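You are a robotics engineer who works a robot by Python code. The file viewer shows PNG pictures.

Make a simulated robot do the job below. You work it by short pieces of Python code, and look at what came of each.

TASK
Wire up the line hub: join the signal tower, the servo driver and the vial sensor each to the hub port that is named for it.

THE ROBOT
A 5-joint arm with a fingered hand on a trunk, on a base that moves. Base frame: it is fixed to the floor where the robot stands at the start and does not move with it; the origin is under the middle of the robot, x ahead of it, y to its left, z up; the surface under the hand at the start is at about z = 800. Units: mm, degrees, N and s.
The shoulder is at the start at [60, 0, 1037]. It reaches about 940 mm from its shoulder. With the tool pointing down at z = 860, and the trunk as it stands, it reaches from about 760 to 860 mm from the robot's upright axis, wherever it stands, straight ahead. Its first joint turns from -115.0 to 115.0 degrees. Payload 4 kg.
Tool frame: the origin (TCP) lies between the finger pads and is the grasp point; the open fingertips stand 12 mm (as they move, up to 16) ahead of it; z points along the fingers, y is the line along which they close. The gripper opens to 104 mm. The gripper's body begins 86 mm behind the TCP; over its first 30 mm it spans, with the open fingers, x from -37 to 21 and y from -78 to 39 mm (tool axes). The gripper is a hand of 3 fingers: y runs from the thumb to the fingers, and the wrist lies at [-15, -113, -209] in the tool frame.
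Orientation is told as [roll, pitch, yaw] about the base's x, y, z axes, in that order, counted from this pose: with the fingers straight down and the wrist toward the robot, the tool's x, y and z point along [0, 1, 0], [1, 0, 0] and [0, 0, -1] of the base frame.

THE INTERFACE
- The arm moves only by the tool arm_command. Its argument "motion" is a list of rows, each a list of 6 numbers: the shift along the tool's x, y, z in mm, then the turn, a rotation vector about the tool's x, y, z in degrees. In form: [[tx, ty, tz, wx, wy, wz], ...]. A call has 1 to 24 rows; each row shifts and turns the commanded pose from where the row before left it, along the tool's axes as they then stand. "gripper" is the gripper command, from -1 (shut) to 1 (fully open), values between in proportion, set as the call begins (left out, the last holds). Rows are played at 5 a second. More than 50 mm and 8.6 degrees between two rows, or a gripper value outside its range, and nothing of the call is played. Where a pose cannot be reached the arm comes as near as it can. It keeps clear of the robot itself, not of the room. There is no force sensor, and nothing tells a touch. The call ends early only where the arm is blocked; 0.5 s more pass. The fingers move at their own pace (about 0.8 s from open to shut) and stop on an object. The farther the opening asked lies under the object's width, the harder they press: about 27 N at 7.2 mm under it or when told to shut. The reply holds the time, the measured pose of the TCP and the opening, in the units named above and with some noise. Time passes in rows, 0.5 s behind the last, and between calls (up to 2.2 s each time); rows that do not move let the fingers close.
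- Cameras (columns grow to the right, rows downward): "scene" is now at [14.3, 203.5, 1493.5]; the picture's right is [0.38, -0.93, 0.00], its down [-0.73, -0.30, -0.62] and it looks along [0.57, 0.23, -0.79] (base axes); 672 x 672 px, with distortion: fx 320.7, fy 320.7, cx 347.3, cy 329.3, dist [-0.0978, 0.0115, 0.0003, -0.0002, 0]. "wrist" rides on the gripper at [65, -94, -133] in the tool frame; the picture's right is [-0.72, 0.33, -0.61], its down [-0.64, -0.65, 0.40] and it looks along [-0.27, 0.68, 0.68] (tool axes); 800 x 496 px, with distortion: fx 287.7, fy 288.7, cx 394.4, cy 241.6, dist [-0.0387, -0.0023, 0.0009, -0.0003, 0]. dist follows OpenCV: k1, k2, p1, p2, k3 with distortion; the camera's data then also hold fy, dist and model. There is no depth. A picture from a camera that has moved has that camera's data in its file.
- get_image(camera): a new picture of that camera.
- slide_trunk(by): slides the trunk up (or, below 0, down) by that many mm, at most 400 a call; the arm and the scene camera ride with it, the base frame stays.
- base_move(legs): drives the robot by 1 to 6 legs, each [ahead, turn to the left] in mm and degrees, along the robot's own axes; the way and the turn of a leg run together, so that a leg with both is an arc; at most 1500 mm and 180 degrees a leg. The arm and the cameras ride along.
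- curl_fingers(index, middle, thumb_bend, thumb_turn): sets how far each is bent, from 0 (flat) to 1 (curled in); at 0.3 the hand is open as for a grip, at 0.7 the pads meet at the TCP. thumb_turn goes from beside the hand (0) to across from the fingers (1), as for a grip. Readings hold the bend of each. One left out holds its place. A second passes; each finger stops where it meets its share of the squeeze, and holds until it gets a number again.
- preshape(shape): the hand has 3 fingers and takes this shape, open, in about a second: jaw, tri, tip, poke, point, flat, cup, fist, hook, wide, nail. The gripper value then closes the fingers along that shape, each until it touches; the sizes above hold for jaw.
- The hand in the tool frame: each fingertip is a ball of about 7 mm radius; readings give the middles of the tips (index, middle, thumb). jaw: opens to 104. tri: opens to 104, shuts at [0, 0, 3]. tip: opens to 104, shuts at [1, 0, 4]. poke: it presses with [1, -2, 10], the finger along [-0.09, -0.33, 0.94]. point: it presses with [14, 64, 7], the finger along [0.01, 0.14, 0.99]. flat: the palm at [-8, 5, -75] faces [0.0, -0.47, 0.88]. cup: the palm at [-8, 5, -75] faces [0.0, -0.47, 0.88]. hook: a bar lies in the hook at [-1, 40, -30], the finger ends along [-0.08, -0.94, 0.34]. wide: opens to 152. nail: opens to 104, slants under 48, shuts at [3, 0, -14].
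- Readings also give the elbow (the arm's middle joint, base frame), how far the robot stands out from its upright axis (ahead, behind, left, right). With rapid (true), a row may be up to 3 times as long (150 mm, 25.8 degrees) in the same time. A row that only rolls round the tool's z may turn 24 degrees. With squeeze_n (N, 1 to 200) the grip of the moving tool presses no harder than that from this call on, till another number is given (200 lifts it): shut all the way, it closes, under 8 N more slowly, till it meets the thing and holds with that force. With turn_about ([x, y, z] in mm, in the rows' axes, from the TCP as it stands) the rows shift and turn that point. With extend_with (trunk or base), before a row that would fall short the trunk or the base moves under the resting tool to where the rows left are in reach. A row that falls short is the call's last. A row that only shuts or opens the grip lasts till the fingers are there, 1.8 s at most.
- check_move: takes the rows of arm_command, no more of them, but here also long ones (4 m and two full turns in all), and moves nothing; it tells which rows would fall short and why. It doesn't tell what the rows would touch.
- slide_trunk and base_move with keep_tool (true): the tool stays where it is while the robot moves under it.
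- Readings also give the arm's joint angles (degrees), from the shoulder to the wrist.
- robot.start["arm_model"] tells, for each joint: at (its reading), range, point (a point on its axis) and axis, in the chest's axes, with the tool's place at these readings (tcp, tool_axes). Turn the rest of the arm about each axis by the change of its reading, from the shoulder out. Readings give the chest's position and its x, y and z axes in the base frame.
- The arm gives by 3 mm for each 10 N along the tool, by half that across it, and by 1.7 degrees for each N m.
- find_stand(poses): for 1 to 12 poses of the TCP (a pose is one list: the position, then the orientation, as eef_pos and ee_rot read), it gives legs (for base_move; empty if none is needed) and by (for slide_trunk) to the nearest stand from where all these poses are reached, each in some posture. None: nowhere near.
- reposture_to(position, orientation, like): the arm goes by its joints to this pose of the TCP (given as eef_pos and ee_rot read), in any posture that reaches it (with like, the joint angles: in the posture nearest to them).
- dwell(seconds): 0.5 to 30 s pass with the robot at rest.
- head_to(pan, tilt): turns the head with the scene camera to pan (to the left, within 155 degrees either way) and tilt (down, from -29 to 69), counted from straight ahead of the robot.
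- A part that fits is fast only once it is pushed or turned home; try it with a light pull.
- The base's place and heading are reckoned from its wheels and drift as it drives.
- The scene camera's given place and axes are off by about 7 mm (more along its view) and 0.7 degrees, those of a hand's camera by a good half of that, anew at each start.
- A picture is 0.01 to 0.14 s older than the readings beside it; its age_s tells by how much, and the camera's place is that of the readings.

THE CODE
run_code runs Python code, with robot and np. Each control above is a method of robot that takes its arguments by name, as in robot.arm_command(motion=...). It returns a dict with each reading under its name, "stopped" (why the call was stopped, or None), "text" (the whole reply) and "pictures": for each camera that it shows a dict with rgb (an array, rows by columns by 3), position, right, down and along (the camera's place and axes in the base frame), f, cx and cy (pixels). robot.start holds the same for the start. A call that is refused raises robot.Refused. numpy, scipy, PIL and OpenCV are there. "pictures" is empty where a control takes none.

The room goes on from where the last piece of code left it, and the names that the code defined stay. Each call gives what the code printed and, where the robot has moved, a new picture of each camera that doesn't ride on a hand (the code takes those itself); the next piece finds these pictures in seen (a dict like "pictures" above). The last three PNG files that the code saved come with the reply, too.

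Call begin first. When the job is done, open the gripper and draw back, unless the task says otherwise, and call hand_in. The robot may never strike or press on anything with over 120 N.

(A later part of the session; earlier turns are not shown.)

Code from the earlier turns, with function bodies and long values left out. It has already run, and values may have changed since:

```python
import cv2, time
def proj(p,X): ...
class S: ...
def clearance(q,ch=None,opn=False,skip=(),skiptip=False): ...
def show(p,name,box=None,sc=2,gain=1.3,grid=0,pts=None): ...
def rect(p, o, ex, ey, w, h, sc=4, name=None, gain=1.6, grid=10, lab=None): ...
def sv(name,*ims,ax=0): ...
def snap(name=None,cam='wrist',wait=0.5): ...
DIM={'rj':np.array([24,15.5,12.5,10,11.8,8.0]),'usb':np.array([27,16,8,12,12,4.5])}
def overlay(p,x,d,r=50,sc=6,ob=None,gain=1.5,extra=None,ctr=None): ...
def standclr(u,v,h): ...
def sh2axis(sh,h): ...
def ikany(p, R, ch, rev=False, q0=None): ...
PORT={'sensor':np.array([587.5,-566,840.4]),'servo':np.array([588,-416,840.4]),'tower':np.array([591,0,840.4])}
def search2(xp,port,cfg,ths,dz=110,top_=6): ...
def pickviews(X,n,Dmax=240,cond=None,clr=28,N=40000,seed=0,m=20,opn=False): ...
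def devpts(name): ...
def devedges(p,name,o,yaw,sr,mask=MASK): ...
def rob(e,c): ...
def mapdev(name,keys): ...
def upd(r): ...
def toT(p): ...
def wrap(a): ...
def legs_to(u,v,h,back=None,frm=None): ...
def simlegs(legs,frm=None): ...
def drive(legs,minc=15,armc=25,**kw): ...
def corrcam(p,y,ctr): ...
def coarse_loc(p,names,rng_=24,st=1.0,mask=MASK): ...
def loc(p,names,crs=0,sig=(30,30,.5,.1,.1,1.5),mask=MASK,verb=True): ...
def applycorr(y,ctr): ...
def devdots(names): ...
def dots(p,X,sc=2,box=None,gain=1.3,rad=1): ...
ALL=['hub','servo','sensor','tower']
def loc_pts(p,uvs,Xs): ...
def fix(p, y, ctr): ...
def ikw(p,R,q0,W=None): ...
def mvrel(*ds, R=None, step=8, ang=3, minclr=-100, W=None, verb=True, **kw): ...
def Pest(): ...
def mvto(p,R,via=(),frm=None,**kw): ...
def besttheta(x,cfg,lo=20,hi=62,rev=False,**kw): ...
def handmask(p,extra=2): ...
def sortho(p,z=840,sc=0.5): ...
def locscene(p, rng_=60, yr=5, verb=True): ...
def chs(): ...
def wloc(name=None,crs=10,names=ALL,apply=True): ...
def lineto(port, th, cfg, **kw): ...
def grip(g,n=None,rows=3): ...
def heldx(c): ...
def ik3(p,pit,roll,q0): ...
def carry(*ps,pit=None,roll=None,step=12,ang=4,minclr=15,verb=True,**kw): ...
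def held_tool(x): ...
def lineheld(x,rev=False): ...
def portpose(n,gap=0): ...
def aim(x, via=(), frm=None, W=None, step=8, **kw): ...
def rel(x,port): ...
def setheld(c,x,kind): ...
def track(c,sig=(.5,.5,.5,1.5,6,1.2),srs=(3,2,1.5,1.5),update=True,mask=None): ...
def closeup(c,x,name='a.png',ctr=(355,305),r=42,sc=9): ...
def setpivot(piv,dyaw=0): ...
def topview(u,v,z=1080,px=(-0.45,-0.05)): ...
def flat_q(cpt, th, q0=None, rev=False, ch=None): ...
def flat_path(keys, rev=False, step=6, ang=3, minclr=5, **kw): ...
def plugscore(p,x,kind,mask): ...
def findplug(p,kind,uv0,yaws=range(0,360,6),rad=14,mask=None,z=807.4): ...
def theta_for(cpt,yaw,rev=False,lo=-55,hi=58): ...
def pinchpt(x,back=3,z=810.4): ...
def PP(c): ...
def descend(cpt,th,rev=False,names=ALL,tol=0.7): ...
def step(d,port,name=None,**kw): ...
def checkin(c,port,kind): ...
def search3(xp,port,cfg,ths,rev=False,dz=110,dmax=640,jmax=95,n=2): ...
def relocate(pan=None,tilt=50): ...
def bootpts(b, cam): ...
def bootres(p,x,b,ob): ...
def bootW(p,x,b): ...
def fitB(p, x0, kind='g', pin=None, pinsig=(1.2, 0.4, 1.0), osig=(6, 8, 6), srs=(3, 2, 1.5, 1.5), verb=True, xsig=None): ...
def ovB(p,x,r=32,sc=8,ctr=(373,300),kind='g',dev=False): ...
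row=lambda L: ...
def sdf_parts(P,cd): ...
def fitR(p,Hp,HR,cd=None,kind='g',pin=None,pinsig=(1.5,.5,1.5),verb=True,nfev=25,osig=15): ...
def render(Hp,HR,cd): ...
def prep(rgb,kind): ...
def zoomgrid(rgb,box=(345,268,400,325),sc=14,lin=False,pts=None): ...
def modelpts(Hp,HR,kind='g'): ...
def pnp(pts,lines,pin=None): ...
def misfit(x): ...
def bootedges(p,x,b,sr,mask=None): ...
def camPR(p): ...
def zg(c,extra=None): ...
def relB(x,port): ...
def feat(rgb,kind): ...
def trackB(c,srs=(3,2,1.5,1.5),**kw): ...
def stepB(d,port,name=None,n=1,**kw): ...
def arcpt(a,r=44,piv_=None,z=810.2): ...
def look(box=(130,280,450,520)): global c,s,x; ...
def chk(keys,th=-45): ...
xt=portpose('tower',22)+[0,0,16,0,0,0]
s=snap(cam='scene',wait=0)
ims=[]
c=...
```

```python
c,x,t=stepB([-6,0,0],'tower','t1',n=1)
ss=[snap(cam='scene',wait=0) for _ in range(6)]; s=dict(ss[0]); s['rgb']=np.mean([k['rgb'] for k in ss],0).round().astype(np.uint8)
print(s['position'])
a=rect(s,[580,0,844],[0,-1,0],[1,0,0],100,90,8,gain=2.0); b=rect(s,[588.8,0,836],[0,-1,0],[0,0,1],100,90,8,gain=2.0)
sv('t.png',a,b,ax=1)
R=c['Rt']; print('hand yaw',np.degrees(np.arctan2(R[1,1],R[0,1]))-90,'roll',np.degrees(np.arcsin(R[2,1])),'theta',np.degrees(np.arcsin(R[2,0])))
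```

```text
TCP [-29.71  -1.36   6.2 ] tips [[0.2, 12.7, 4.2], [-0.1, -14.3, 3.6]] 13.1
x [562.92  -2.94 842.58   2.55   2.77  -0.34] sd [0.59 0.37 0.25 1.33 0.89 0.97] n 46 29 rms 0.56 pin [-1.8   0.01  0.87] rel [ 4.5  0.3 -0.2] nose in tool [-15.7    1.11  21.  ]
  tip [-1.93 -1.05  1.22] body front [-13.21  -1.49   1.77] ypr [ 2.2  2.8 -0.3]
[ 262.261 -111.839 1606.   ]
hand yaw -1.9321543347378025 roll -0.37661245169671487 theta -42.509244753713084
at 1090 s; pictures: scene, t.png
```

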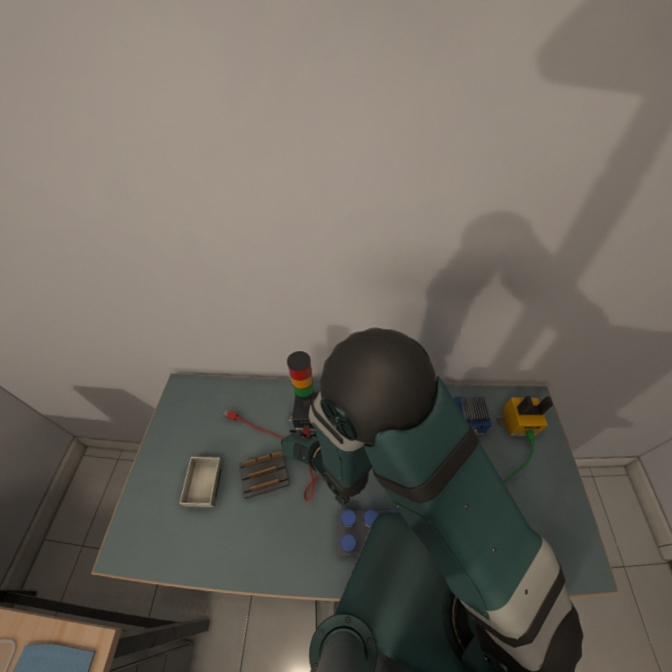

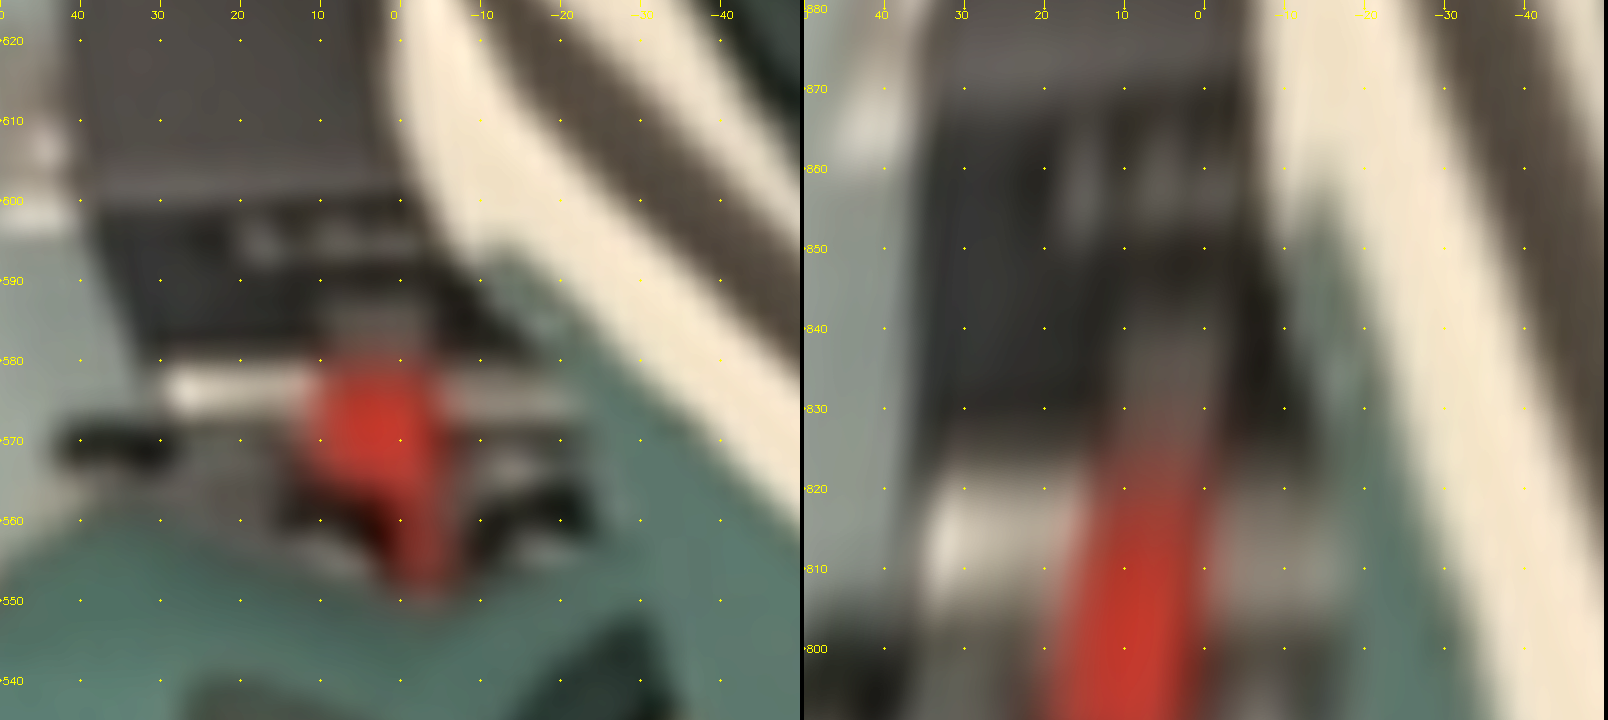

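```python
ims=[]
for d in ([-1,1.3,-1.1],[4,0,0],[3,0,-0.3]):
    c,x,t=stepB(d,'tower',n=1); ims.append(zg(c,devdots(ALL))); print('   S.p',S.p-PORT['tower'])
sv('a.png',*[cv2.resize(np.array(i),None,fx=.95,fy=.95) for i in ims],ax=1)
```

```text
TCP [-30.38   0.09   5.01] tips [[0.2, 12.7, 4.2], [-0.1, -14.3, 3.6]] 13.5
x [562.29  -1.32 841.29   2.66   3.56  -0.86] sd [0.58 0.35 0.24 1.11 0.77 0.89] n 47 27 rms 0.52 pin [-1.62 -0.19  0.94] rel [ 4.5  1.  -0.8] nose in tool [-15.46   1.24  21.3 ]
  tip [-2.58  0.61 -0.4 ] body front [-13.84   0.16   0.3 ] ypr [ 2.3  3.6 -0.9]
   S.p [-30.233  -0.309   5.1  ]
TCP [-27.35   0.28   6.3 ] tips [[1.7, 11.9, 4.3], [0.3, -14.2, 3.0]] 11.0
x [564.16  -1.3  841.93   1.72   2.91   0.31] sd [0.59 0.36 0.25 1.25 0.82 0.97] n 52 26 rms 0.66 pin [-0.79 -0.24  1.42] rel [3.7 0.5 0.6] nose in tool [-14.32   0.75  20.88]
  tip [-0.68  0.22  0.52] body front [-11.96  -0.05   1.09] ypr [1.4 2.9 0.3]
   S.p [-27.612   0.527   6.1  ]
TCP [-26.21   0.34   5.83] tips [[2.6, 12.7, 3.6], [0.3, -14.2, 3.0]] 10.8
x [565.99  -1.59 841.37  -2.64  -1.78   0.25] sd [0.57 0.33 0.24 1.16 0.86 1.02] n 53 31 rms 0.59 pin [-1.79  0.12  1.46] rel [-0.6 -4.2  0.8] nose in tool [-16.03  -1.21  20.13]
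  tip [ 1.14 -1.9   1.91] body front [-10.14  -1.31   1.56] ypr [-3.  -1.8  0.3]
   S.p [-25.812   0.625   6.5  ]
at 1094 s; pictures: scene, a.png
```

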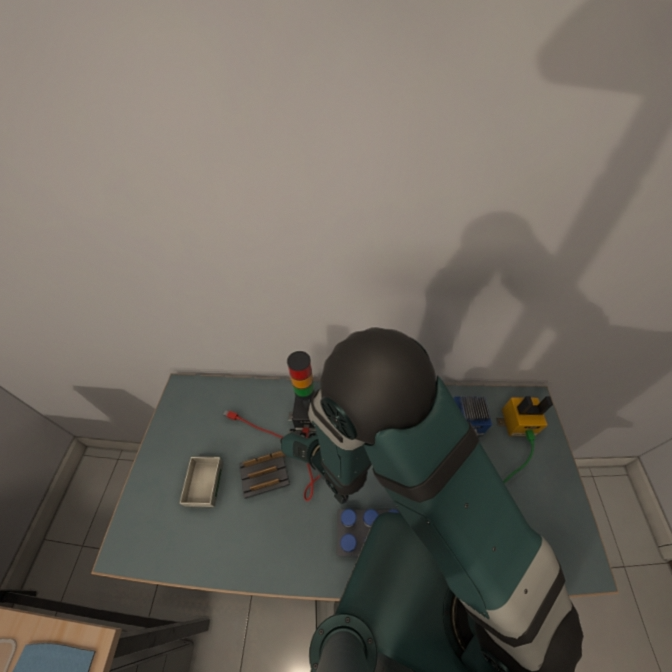

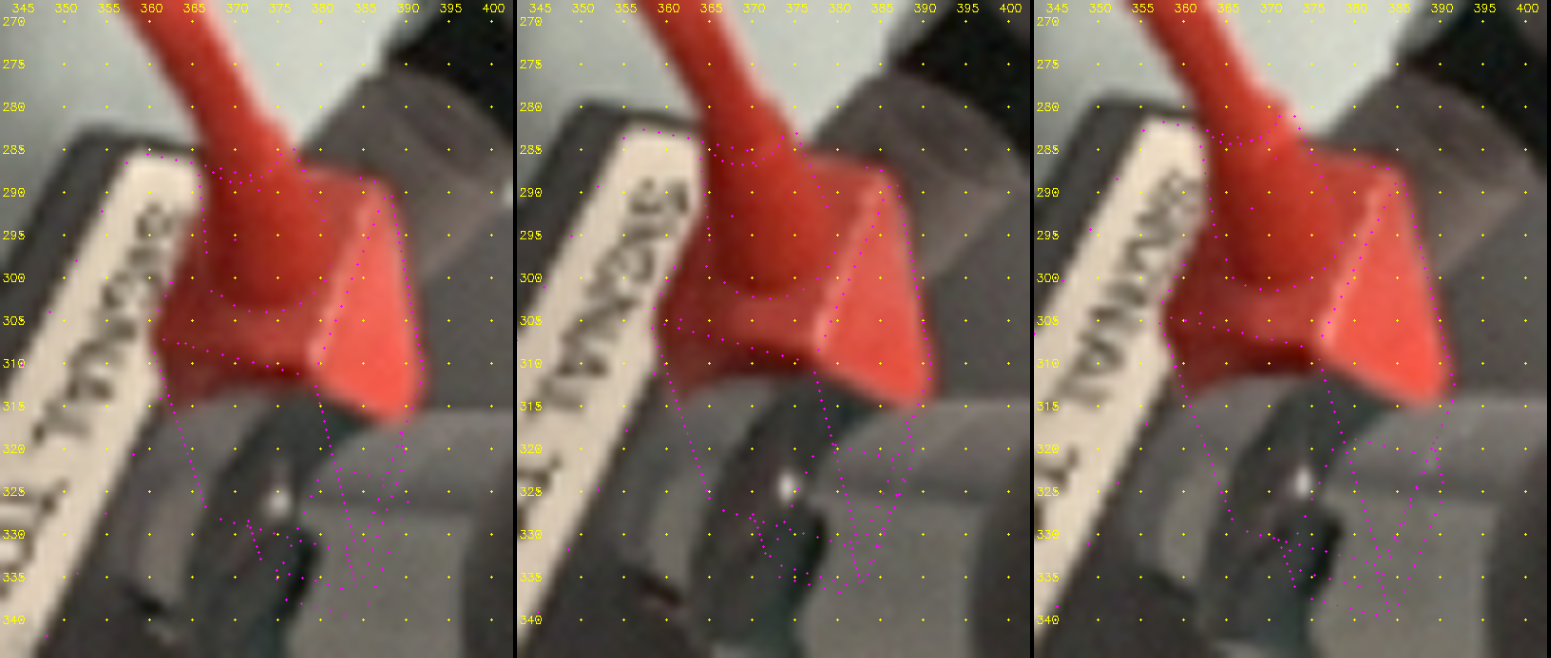

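```python
ims=[]
for d in ([-8,0,0],[0,-2.0,-0.3]):
    c,x,t=stepB(d,'tower',n=1); ims.append(zg(c,devdots(ALL))); print('   S.p',S.p-PORT['tower'])
ss=[snap(cam='scene',wait=0) for _ in range(6)]; s=dict(ss[0]); s['rgb']=np.mean([k['rgb'] for k in ss],0).round().astype(np.uint8)
a=rect(s,[580,0,844],[0,-1,0],[1,0,0],100,90,8,gain=2.0); b=rect(s,[588.8,0,836],[0,-1,0],[0,0,1],100,90,8,gain=2.0)
sv('t.png',a,b,ax=1)
sv('a.png',*ims,ax=1)
```

```text
TCP [-32.07   0.31   4.31] tips [[0.6, 11.9, 3.8], [-0.1, -13.6, 2.5]] 12.5
x [560.05  -1.34 840.07   2.05   4.41  -0.03] sd [0.6  0.36 0.25 1.21 0.77 0.92] n 51 30 rms 0.61 pin [-1.7  -0.02  1.43] rel [3.8 1.8 0.1] nose in tool [-14.49   0.72  21.55]
  tip [-4.83  0.35 -1.97] body front [-16.1    0.02  -1.11] ypr [ 1.7  4.4 -0. ]
   S.p [-31.832   0.493   4.1  ]
TCP [-32.13  -1.9    4.97] tips [[0.6, 11.9, 3.8], [-0.1, -13.6, 2.5]] 12.6
x [560.06  -3.59 840.73   1.82   4.21  -0.25] sd [0.59 0.36 0.25 1.23 0.8  0.92] n 47 29 rms 0.58 pin [-1.69  0.01  1.64] rel [ 3.7  1.7 -0.1] nose in tool [-14.58   0.67  21.57]
  tip [-4.83 -2.   -1.23] body front [-16.09  -2.29  -0.4 ] ypr [ 1.5  4.2 -0.3]
   S.p [-32.314  -1.367   6.1  ]
at 1098 s; pictures: scene, t.png, a.png
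```

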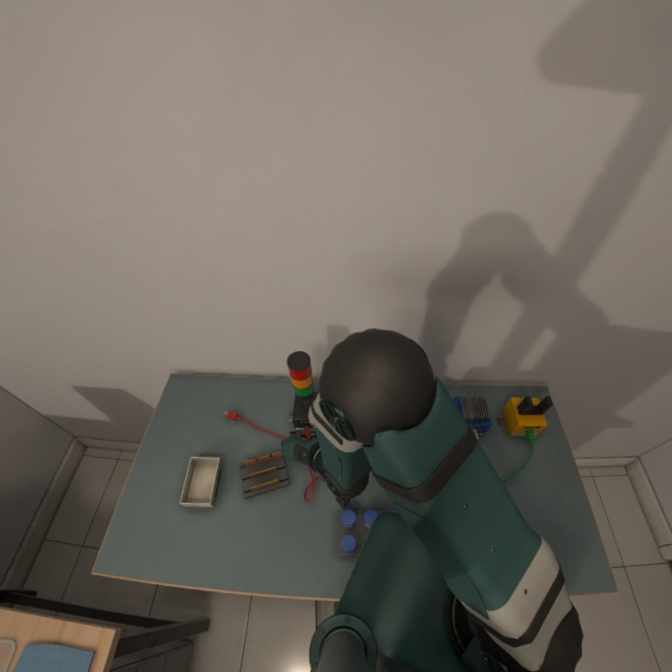

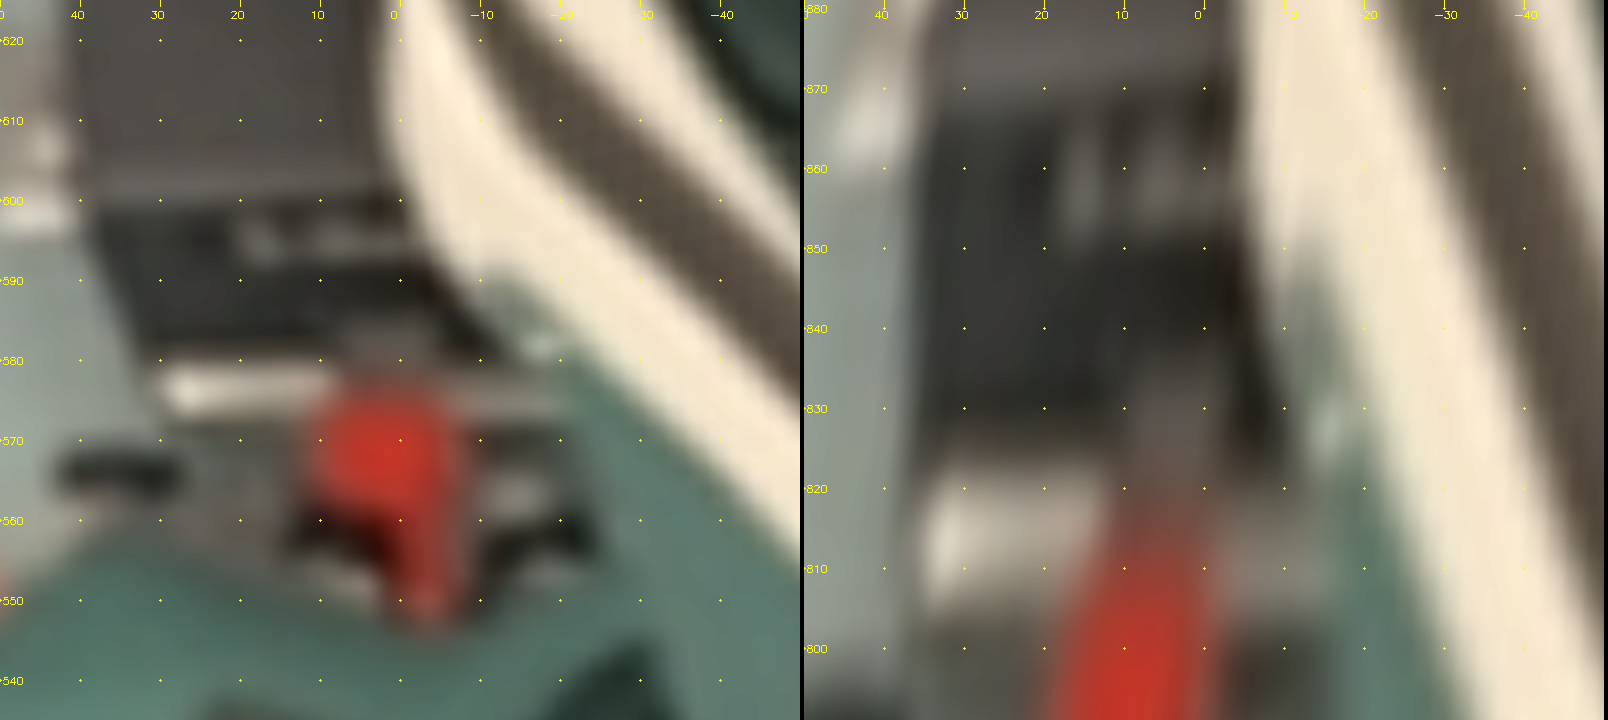

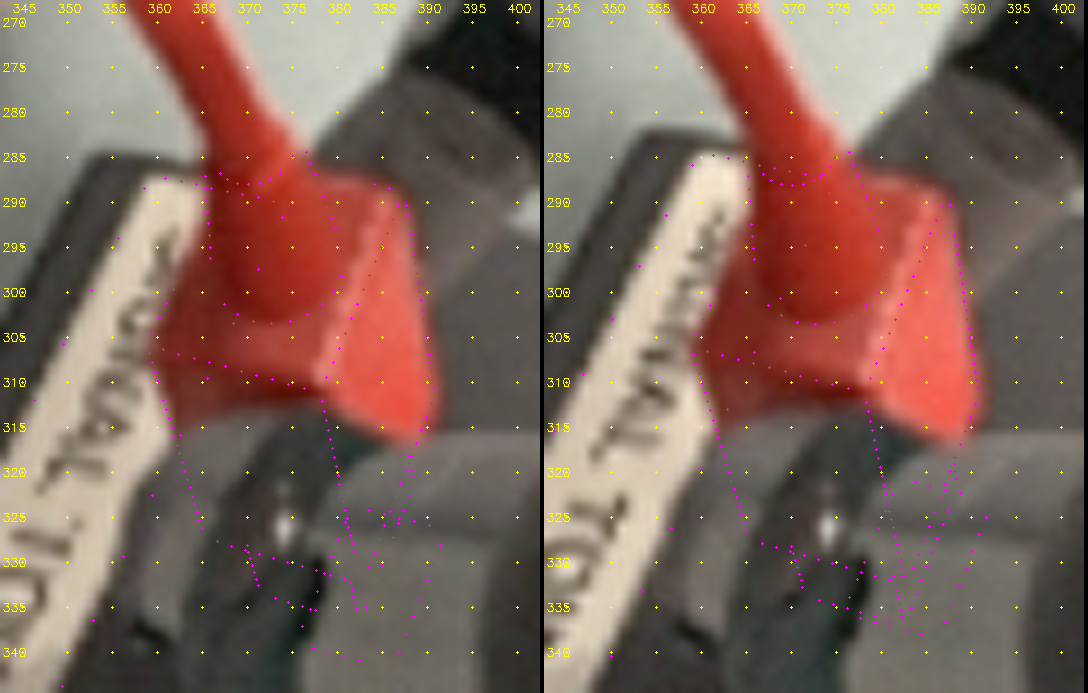

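```python
ims=[]
for d in ([4,0.2,0.4],[3,0,0],[3,0,0]):
    c,x,t=stepB(d,'tower',n=1); ims.append(zg(c,devdots(ALL))); print('   S.p',S.p-PORT['tower'])
sv('a.png',*[cv2.resize(np.array(i),None,fx=.95,fy=.95) for i in ims],ax=1)
```

```text
TCP [-29.42  -1.29   5.31] tips [[1.2, 11.8, 4.1], [1.2, -13.9, 3.0]] 10.6
x [562.51  -3.07 841.35   2.99  -0.16  -0.5 ] sd [0.55 0.34 0.24 0.71 0.65 1.04] n 44 29 rms 0.58 pin [-1.48  0.01  1.11] rel [ 4.9 -2.6 -0.2] nose in tool [-15.71   1.06  19.98]
  tip [-2.33 -1.    1.22] body front [-13.61  -1.52   1.19] ypr [ 2.6 -0.2 -0.5]
   S.p [-28.473  -0.492   5.9  ]
TCP [-26.09  -0.95   4.94] tips [[1.2, 11.8, 4.1], [1.2, -13.9, 3.0]] 12.6
x [565.25  -2.63 841.31   2.27   0.19   0.41] sd [0.57 0.35 0.25 1.12 0.89 0.99] n 47 25 rms 0.57 pin [-0.98 -0.16  0.6 ] rel [ 4.4 -2.2  0.8] nose in tool [-15.38   0.92  19.47]
  tip [ 0.43 -0.88  1.03] body front [-10.87  -1.26   1.07] ypr [1.9 0.2 0.4]
   S.p [-26.613   0.026   4.7  ]
TCP [-24.29  -1.52   5.24] tips [[1.2, 11.8, 4.1], [1.2, -13.9, 3.0]] 12.5
x [566.42  -3.14 841.52   4.06   0.71   1.05] sd [0.62 0.36 0.26 1.4  1.08 1.06] n 48 25 rms 0.64 pin [-0.43 -0.26  0.6 ] rel [ 6.4 -1.9  1.4] nose in tool [-14.75   1.77  19.14]
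  tip [ 1.56 -0.65  1.02] body front [-9.72 -1.38  1.16] ypr [3.7 0.7 1.1]
   S.p [-23.675  -1.898   5.4  ]
at 1102 s; pictures: scene, a.png
```

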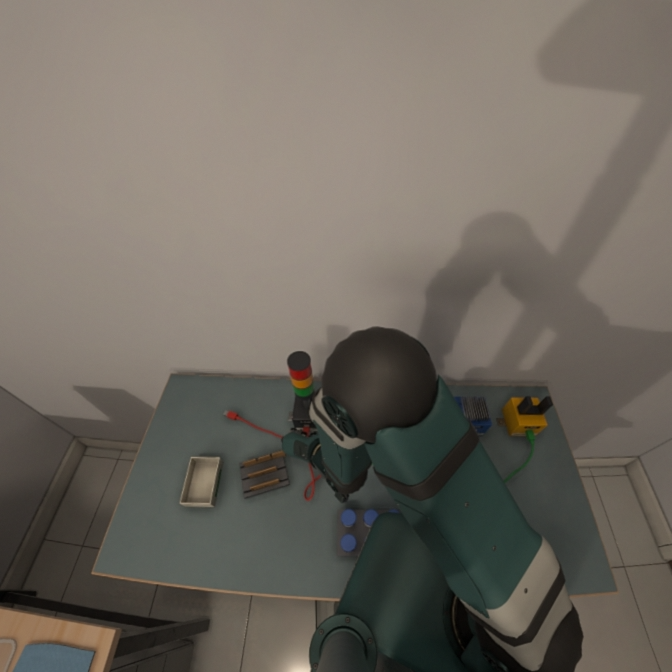

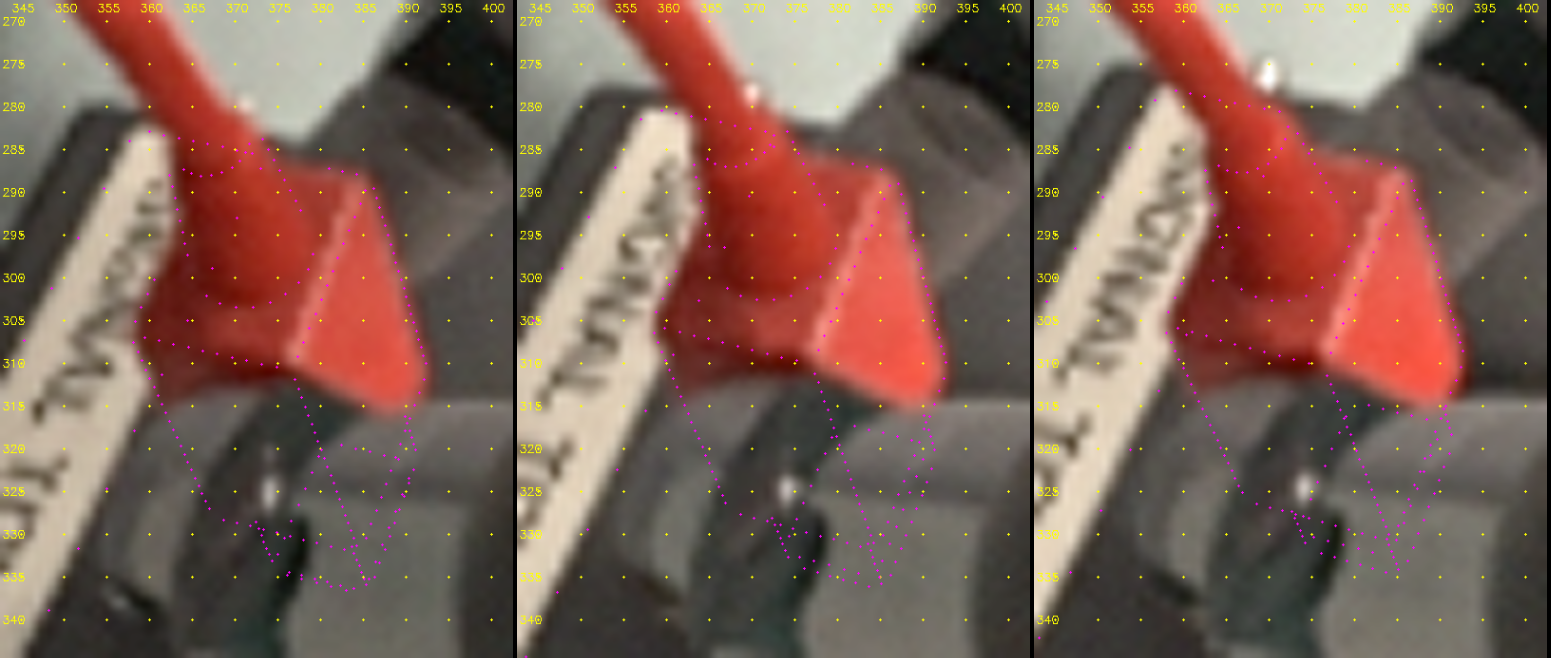

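```python
grip(-1,30,rows=3)
ims=[]
for d in ([2.5,0.6,0],[2.5,0,-0.3],[2.5,0,-0.3]):
    c,x,t=stepB(d,'tower',n=1); ims.append(zg(c,devdots(ALL))); print('   S.p',S.p-PORT['tower'])
sv('a.png',*[cv2.resize(np.array(i),None,fx=.95,fy=.95) for i in ims],ax=1)
```

```text
grip -1 30 gap 10.7 [[0.7, 11.0, 4.9], [-9.4, -2.7, -57.8], [1.0, -13.2, 1.8]] None
TCP [-23.    -0.88   5.28] tips [[0.7, 11.0, 4.9], [1.0, -13.2, 1.8]] 10.3
x [566.87  -2.49 841.79   3.49   2.15  -0.01] sd [0.58 0.36 0.25 1.28 0.96 0.95] n 51 26 rms 0.67 pin [ 0.43 -0.39  0.52] rel [ 5.9 -0.5  0.4] nose in tool [-13.92   1.56  18.82]
  tip [ 2.01 -0.24  0.69] body front [-9.27 -0.86  1.11] ypr [ 3.1  2.2 -0. ]
   S.p [-22.713  -0.179   5.1  ]
TCP [-20.94  -0.63   5.26] tips [[0.7, 11.0, 4.9], [1.0, -13.2, 1.8]] 10.4
x [569.47  -2.01 841.58   0.77   0.11   0.71] sd [0.55 0.34 0.25 1.22 0.93 1.01] n 53 24 rms 0.63 pin [-0.05 -0.61  0.78] rel [ 3.2 -2.4  1.4] nose in tool [-14.73   0.79  18.84]
  tip [ 4.66 -0.91  1.34] body front [-6.64 -0.99  1.36] ypr [0.4 0.1 0.7]
   S.p [-19.973  -0.003   4.5  ]
TCP [-17.33  -0.71   4.54] tips [[0.7, 11.0, 4.9], [1.0, -13.2, 1.8]] 10.4
x [573.11  -1.95 840.75   1.57  -0.33   3.08] sd [0.55 0.33 0.24 0.93 0.77 1.1 ] n 53 29 rms 0.67 pin [-0.05 -0.72  0.98] rel [ 4.1 -2.3  3.8] nose in tool [-14.61   1.26  18.92]
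  tip [ 8.29 -0.54  0.69] body front [-3.   -0.78  0.62] ypr [ 1.2 -0.3  3.1]
   S.p [-17.434  -1.226   3.6  ]
at 1106 s; pictures: scene, a.png
```

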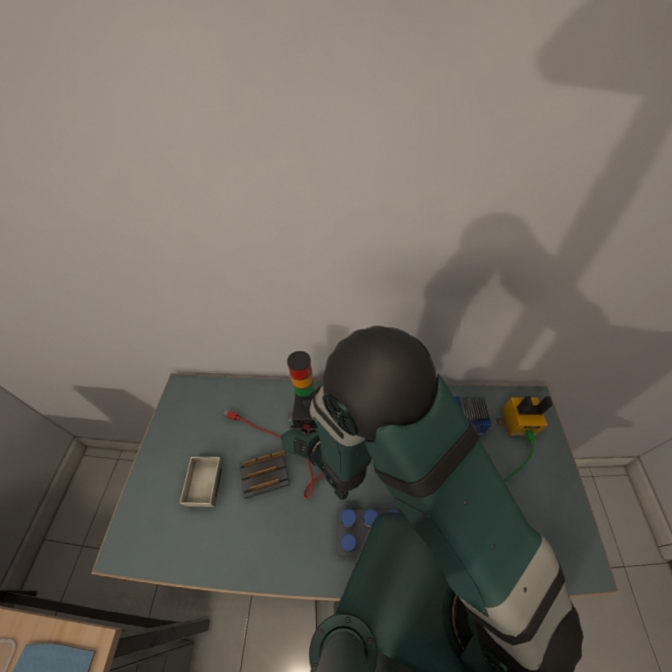

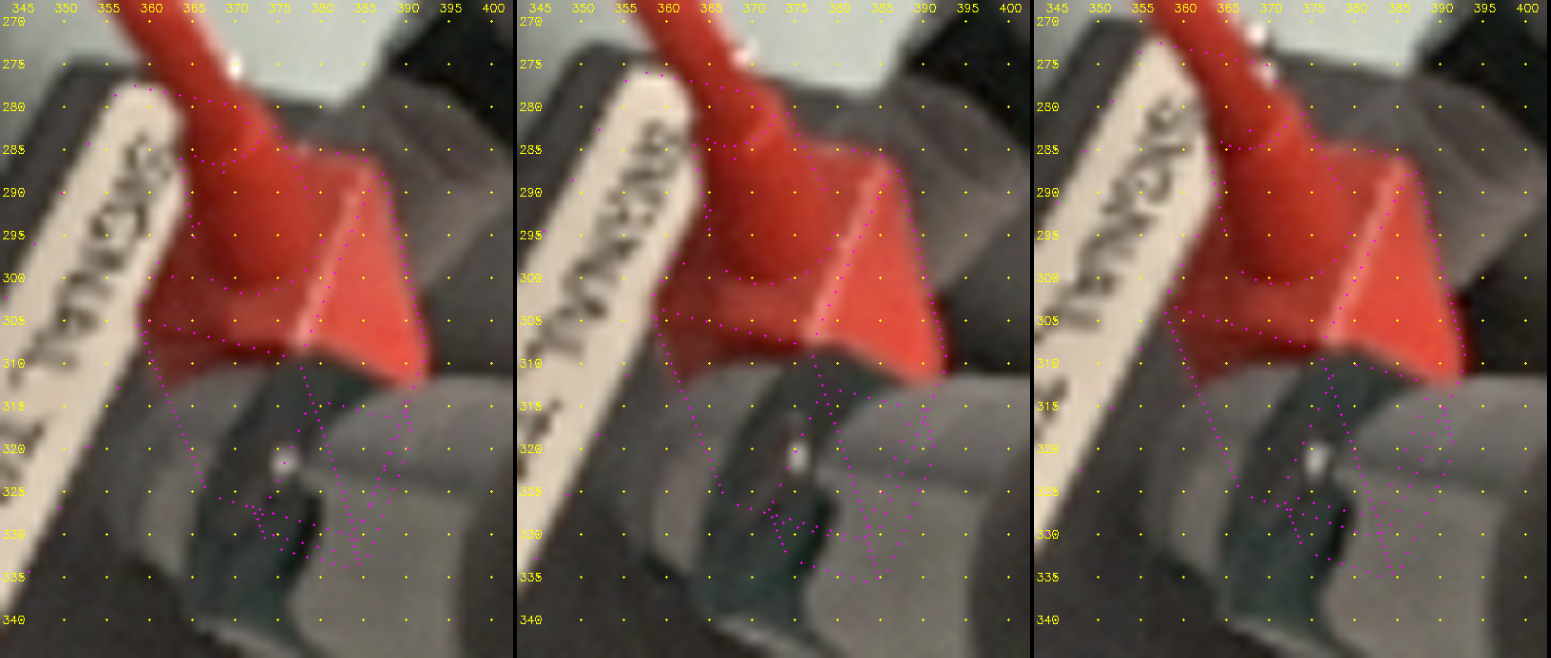

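```python
ims=[]
for d in ([2.5,0,-0.2],[2,0,-0.2],[1.5,0,0]):
    c,x,t=stepB(d,'tower',n=1); ims.append(zg(c,devdots(ALL))); print('   S.p',S.p-PORT['tower'])
sv('a.png',*[cv2.resize(np.array(i),None,fx=.95,fy=.95) for i in ims],ax=1)
```

```text
TCP [-15.92  -0.61   4.53] tips [[0.9, 12.0, 4.0], [1.0, -13.2, 1.8]] 10.4
x [574.36  -1.93 841.13   1.36   0.14  -0.9 ] sd [0.59 0.34 0.25 1.2  1.   1.18] n 50 27 rms 0.63 pin [-0.08 -0.45  0.68] rel [ 4.1 -2.1 -0.2] nose in tool [-14.73   1.18  18.6 ]
  tip [ 9.55 -0.62  0.87] body front [-1.75 -0.82  0.9 ] ypr [ 1.   0.1 -0.9]
   S.p [-15.614  -1.489   4.   ]
TCP [-15.53  -0.53   4.77] tips [[1.0, 11.4, 4.7], [1.0, -13.2, 1.8]] 10.5
x [574.67  -2.06 841.43  -0.17  -0.96  -0.37] sd [0.56 0.32 0.25 1.06 0.89 1.1 ] n 54 32 rms 0.69 pin [ 0.03 -0.27  0.56] rel [ 2.6 -3.2  0.6] nose in tool [-15.04   0.4   18.21]
  tip [ 9.86 -1.4   1.63] body front [-1.44 -1.29  1.45] ypr [-0.5 -1.  -0.4]
   S.p [-15.094  -1.349   4.1  ]
TCP [-15.33  -0.7    5.1 ] tips [[1.0, 11.4, 4.7], [1.5, -12.9, 1.7]] 10.5
x [574.55  -2.08 841.53  -0.1   -1.06  -1.23] sd [0.56 0.34 0.26 1.32 1.06 1.14] n 53 27 rms 0.71 pin [ 0.25 -0.37  0.68] rel [ 2.6 -3.3 -0.2] nose in tool [-14.66   0.56  18.14]
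  tip [ 9.74 -1.38  1.77] body front [-1.56 -1.29  1.57] ypr [-0.5 -1.1 -1.2]
   S.p [-14.975  -1.51    5.1  ]
at 1109 s; pictures: scene, a.png
```

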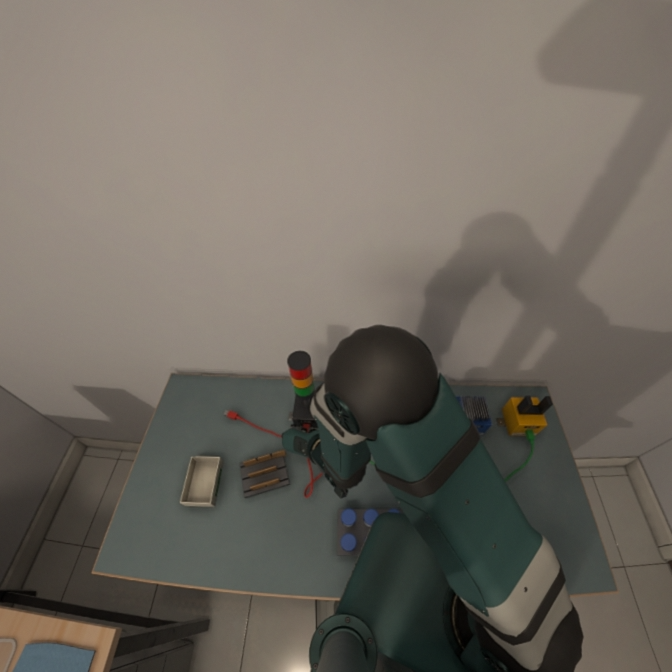

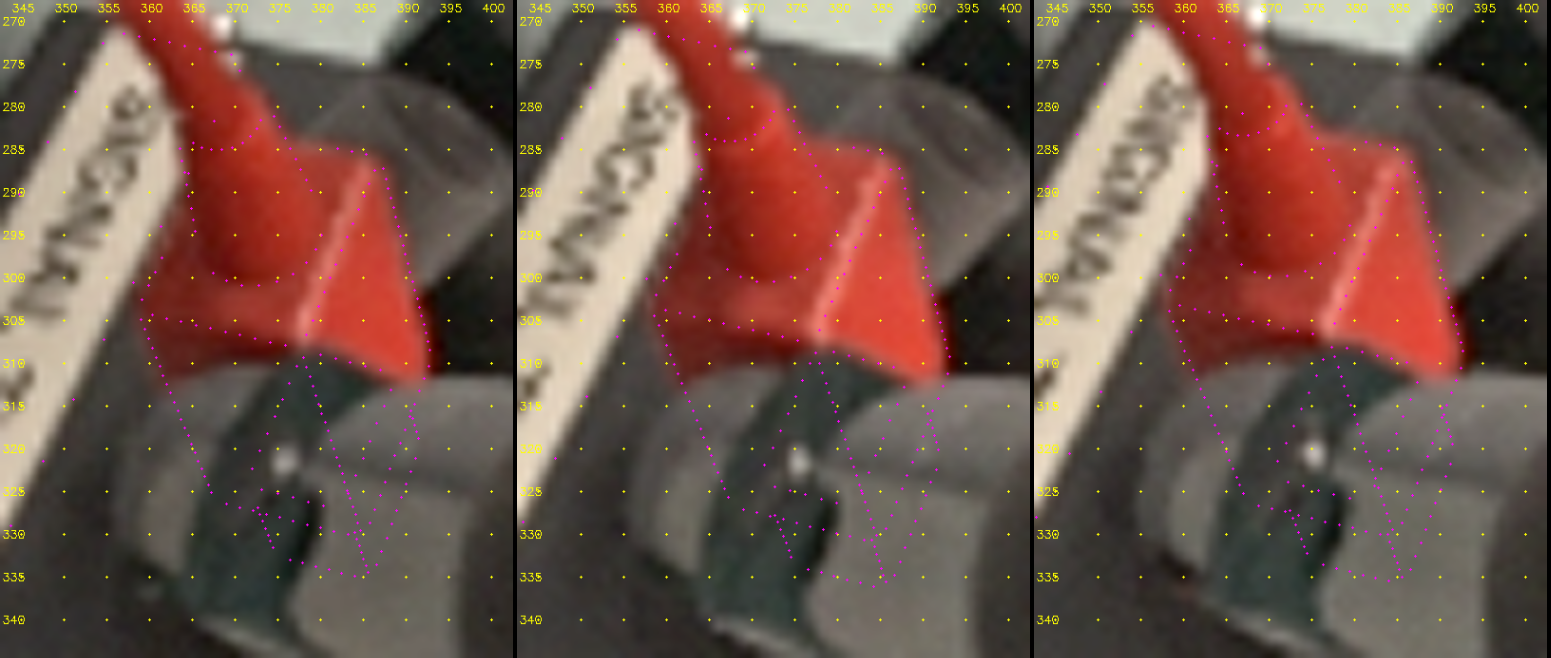

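```python
ims=[]
for d in ([-6.5,0,0.8],[-2.5,0,0],[7,0,-0.5]):
    c,x,t=stepB(d,'tower',n=1); ims.append(zg(c,devdots(ALL))); print('   S.p',S.p-PORT['tower'])
c,x,t=stepB([-4,0,0.5],'tower',n=1)
sv('a.png',*[cv2.resize(np.array(i),None,fx=.95,fy=.95) for i in ims],ax=1)
```

```text
TCP [-16.62  -0.67   5.07] tips [[1.0, 11.4, 4.7], [0.7, -13.6, 2.3]] 10.4
x [574.44  -2.25 841.65  -0.34  -1.33  -1.38] sd [0.56 0.33 0.24 1.19 0.94 0.99] n 54 30 rms 0.6 pin [-0.73 -0.31  0.53] rel [ 2.2 -3.5 -0.6] nose in tool [-15.67   0.21  18.78]
  tip [ 9.62 -1.66  2.01] body front [-1.67 -1.52  1.75] ypr [-0.7 -1.3 -1.4]
   S.p [-16.914  -1.087   4.1  ]
TCP [-17.7   -0.85   4.82] tips [[1.4, 12.3, 3.3], [1.1, -13.2, 1.7]] 11.5
x [573.11  -2.07 841.43   3.31   1.44  -1.22] sd [0.62 0.36 0.26 1.48 1.1  1.05] n 48 32 rms 0.6 pin [-0.91 -0.34  0.67] rel [ 5.9 -0.9 -0.6] nose in tool [-14.75   1.97  19.25]
  tip [8.26 0.07 0.62] body front [-3.02 -0.52  0.91] ypr [ 2.9  1.4 -1.2]
   S.p [-16.752   0.533   4.3  ]
TCP [-15.49  -0.52   5.21] tips [[1.4, 12.3, 3.3], [1.9, -12.2, 2.4]] 10.2
x [574.49  -1.09 840.44   2.78   1.47   5.99] sd [0.61 0.38 0.27 1.44 1.1  1.15] n 51 23 rms 0.73 pin [-0.34 -0.45  1.97] rel [ 5.4 -0.8  7. ] nose in tool [-13.2    2.44  19.7 ]
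  tip [ 9.66  0.81 -0.38] body front [-1.62  0.34 -0.09] ypr [2.4 1.5 6. ]
   S.p [-15.492   0.351   4.3  ]
TCP [-16.44  -0.08   4.9 ] tips [[0.4, 10.5, 4.0], [1.9, -12.9, 2.4]] 9.8
x [573.8   -1.05 840.45   3.2    1.66   5.97] sd [0.6  0.35 0.25 0.93 0.8  1.11] n 48 27 rms 0.66 pin [-0.41 -0.51  1.62] rel [ 5.7 -0.6  6.7] nose in tool [-13.54   2.16  19.7 ]
  tip [ 8.95  1.04 -0.45] body front [-2.33  0.48 -0.12] ypr [2.8 1.7 6. ]
at 1116 s; pictures: scene, a.png
```

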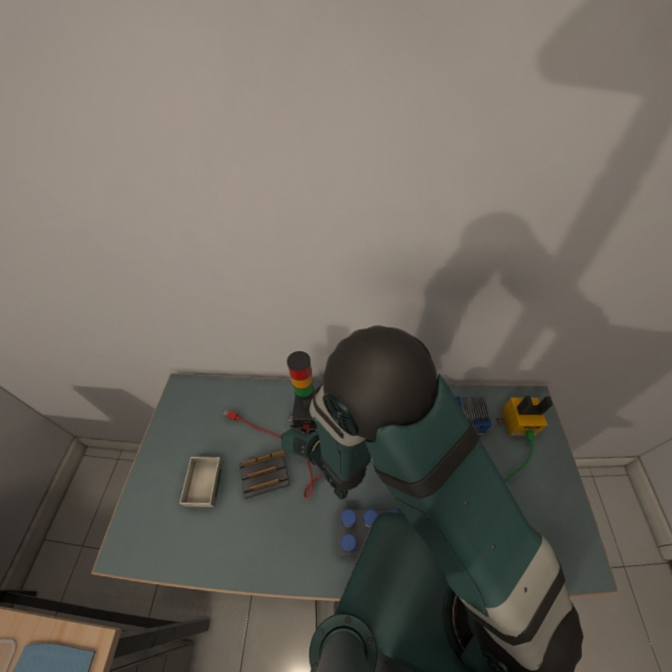

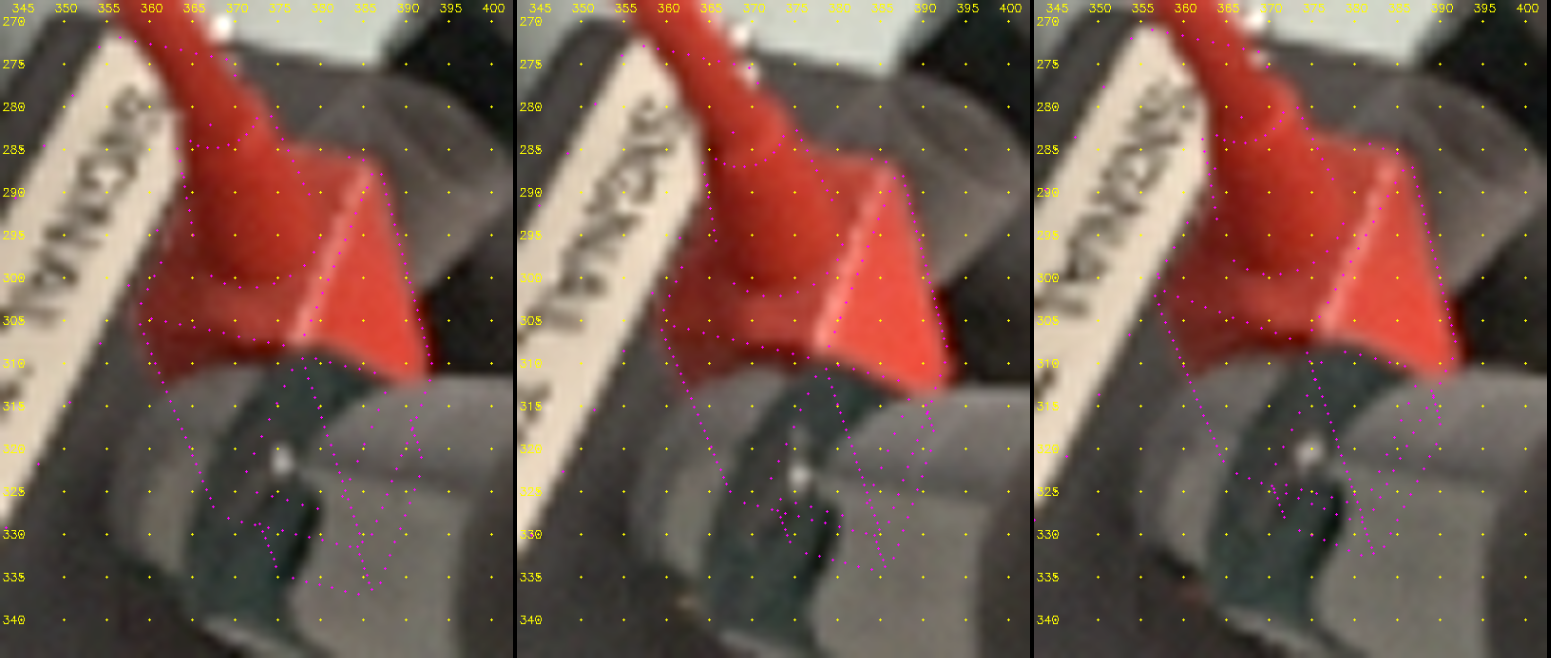

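```python
ims=[]
c,x,t=stepB([0,0,0],'tower',n=1); ims.append(overlay(c,portpose('tower'),DIM['r'],r=32,sc=8,ctr=(372,298)))
for d in ([-5.8,0,0],[8.5,0,-0.4]):
    c,x,t=stepB(d,'tower',n=1); ims.append(overlay(c,portpose('tower'),DIM['r'],r=32,sc=8,ctr=(372,298))); print('   S.p',S.p-PORT['tower'])
c,x,t=stepB([-4.5,0,0.4],'tower',n=1)
sv('a.png',*ims,ax=1)
```

```text
TCP [-16.64  -0.15   4.96] tips [[0.4, 10.5, 4.0], [1.9, -12.9, 2.4]] 9.8
x [573.46  -1.3  840.67   2.94   1.3    5.64] sd [0.6  0.36 0.25 1.01 0.85 1.1 ] n 47 25 rms 0.71 pin [-0.18 -0.58  1.45] rel [ 5.4 -1.   6.4] nose in tool [-13.66   1.86  19.42]
  tip [ 8.63  0.67 -0.07] body front [-2.65  0.16  0.18] ypr [2.6 1.3 5.6]
TCP [-19.15  -0.31   4.78] tips [[0.4, 10.5, 4.0], [-0.3, -12.8, 3.8]] 9.2
x [572.02  -1.11 840.71   6.02   4.01   7.77] sd [0.63 0.38 0.26 1.   0.73 1.18] n 51 32 rms 0.8 pin [-0.71 -0.95  1.37] rel [8.5 1.7 8.2] nose in tool [-13.76   3.39  20.58]
  tip [ 7.04  2.16 -1.17] body front [-4.18  1.05 -0.38] ypr [5.7 4.  7.8]
   S.p [-18.111   1.015   5.4  ]
TCP [-16.86   0.03   5.61] tips [[1.6, 11.8, 4.5], [2.2, -13.3, 3.7]] 9.6
x [573.42  -1.07 841.34  -0.5    0.46   5.25] sd [0.63 0.36 0.25 1.38 1.02 1.25] n 52 26 rms 0.71 pin [ 0.11 -0.68  0.9 ] rel [ 2.2 -2.   6.2] nose in tool [-14.16   0.7   19.29]
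  tip [ 8.62 -0.53  0.95] body front [-2.68 -0.36  1.04] ypr [-0.9  0.5  5.2]
   S.p [-16.432   0.772   4.9  ]
TCP [-17.72  -0.08   5.35] tips [[1.6, 11.8, 4.5], [2.2, -13.3, 3.7]] 9.5
x [573.71  -1.43 841.32  -3.86  -1.54   5.38] sd [0.51 0.32 0.23 0.78 0.63 1.04] n 50 29 rms 0.65 pin [-1.12 -0.45  0.34] rel [-1.3 -3.8  6.2] nose in tool [-15.63  -0.86  19.4 ]
  tip [ 8.84 -2.3   1.77] body front [-2.43 -1.47  1.46] ypr [-4.2 -1.5  5.4]
at 1121 s; pictures: scene, a.png
```

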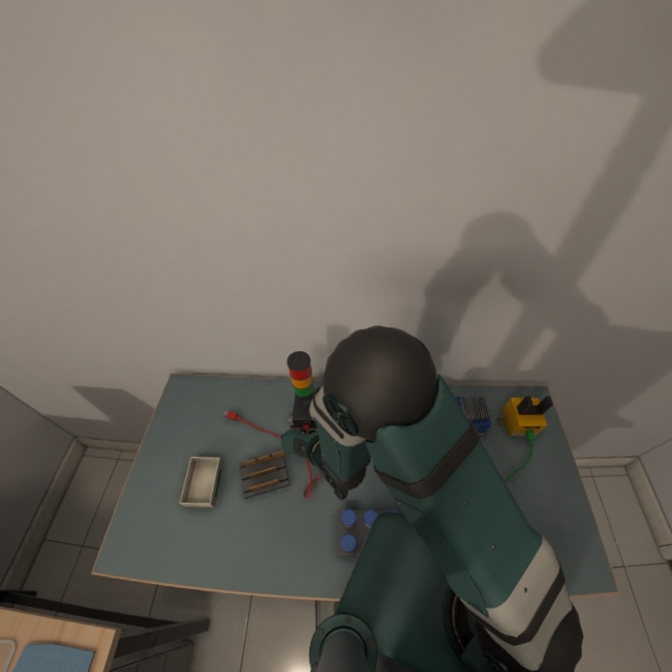

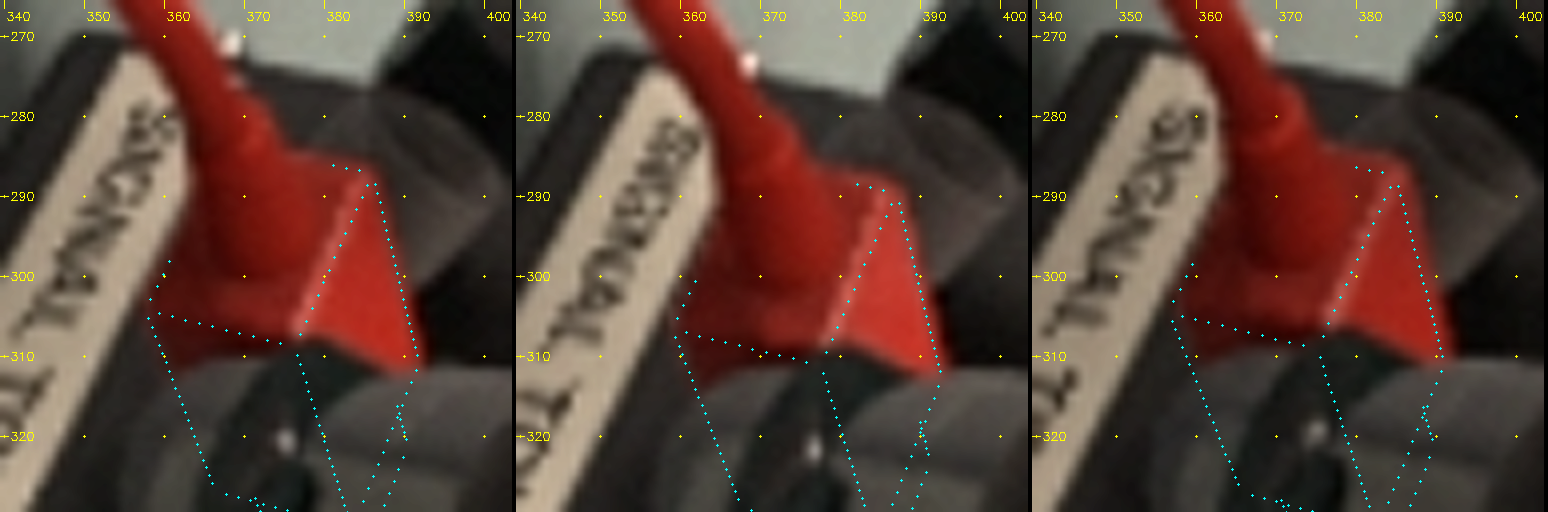

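```python
ims=[]
for d in ([5,-0.6,-0.6],[3,0,-0.4],[-6,0,0.8]):
    c,x,t=stepB(d,'tower',n=1); ims.append(overlay(c,portpose('tower'),DIM['r'],r=32,sc=8,ctr=(372,298))); print('   S.p',S.p-PORT['tower'])
sv('a.png',*ims,ax=1)
```

```text
TCP [-16.72  -0.36   5.23] tips [[1.6, 11.8, 4.5], [2.8, -12.1, 1.8]] 9.6
x [572.6   -0.88 840.9    4.19   3.5    4.13] sd [0.58 0.34 0.25 0.78 0.61 1.08] n 44 32 rms 0.71 pin [ 0.36 -0.86  0.73] rel [7.  1.  4.8] nose in tool [-12.46   3.05  19.39]
  tip [ 7.7   1.62 -0.77] body front [-3.55  0.87 -0.08] ypr [3.8 3.5 4.1]
   S.p [-16.191   0.952   4.9  ]
TCP [-14.91  -0.73   4.87] tips [[1.6, 11.8, 4.5], [2.6, -12.1, 1.4]] 9.7
x [574.77  -1.37 840.6    0.21  -0.64   4.92] sd [0.61 0.37 0.26 1.54 1.19 1.15] n 45 23 rms 0.7 pin [-0.15 -0.52  0.79] rel [ 3.  -2.8  5.9] nose in tool [-13.89   1.42  18.62]
  tip [ 9.97 -0.55  0.66] body front [-1.33 -0.52  0.54] ypr [-0.2 -0.6  4.9]
   S.p [-12.794  -1.252   5.   ]
TCP [-16.37  -0.89   5.04] tips [[1.6, 11.8, 4.5], [1.4, -12.0, 2.7]] 9.6
x [573.64  -0.91 840.41   5.57   3.29   7.76] sd [0.62 0.35 0.25 1.35 0.99 1.22] n 49 30 rms 0.72 pin [-0.34 -0.92  1.24] rel [8.2 1.  8.3] nose in tool [-12.71   4.07  19.99]
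  tip [ 8.7   2.16 -1.16] body front [-2.54  1.13 -0.51] ypr [5.2 3.3 7.8]
   S.p [-15.813  -0.388   4.7  ]
at 1126 s; pictures: scene, a.png
```

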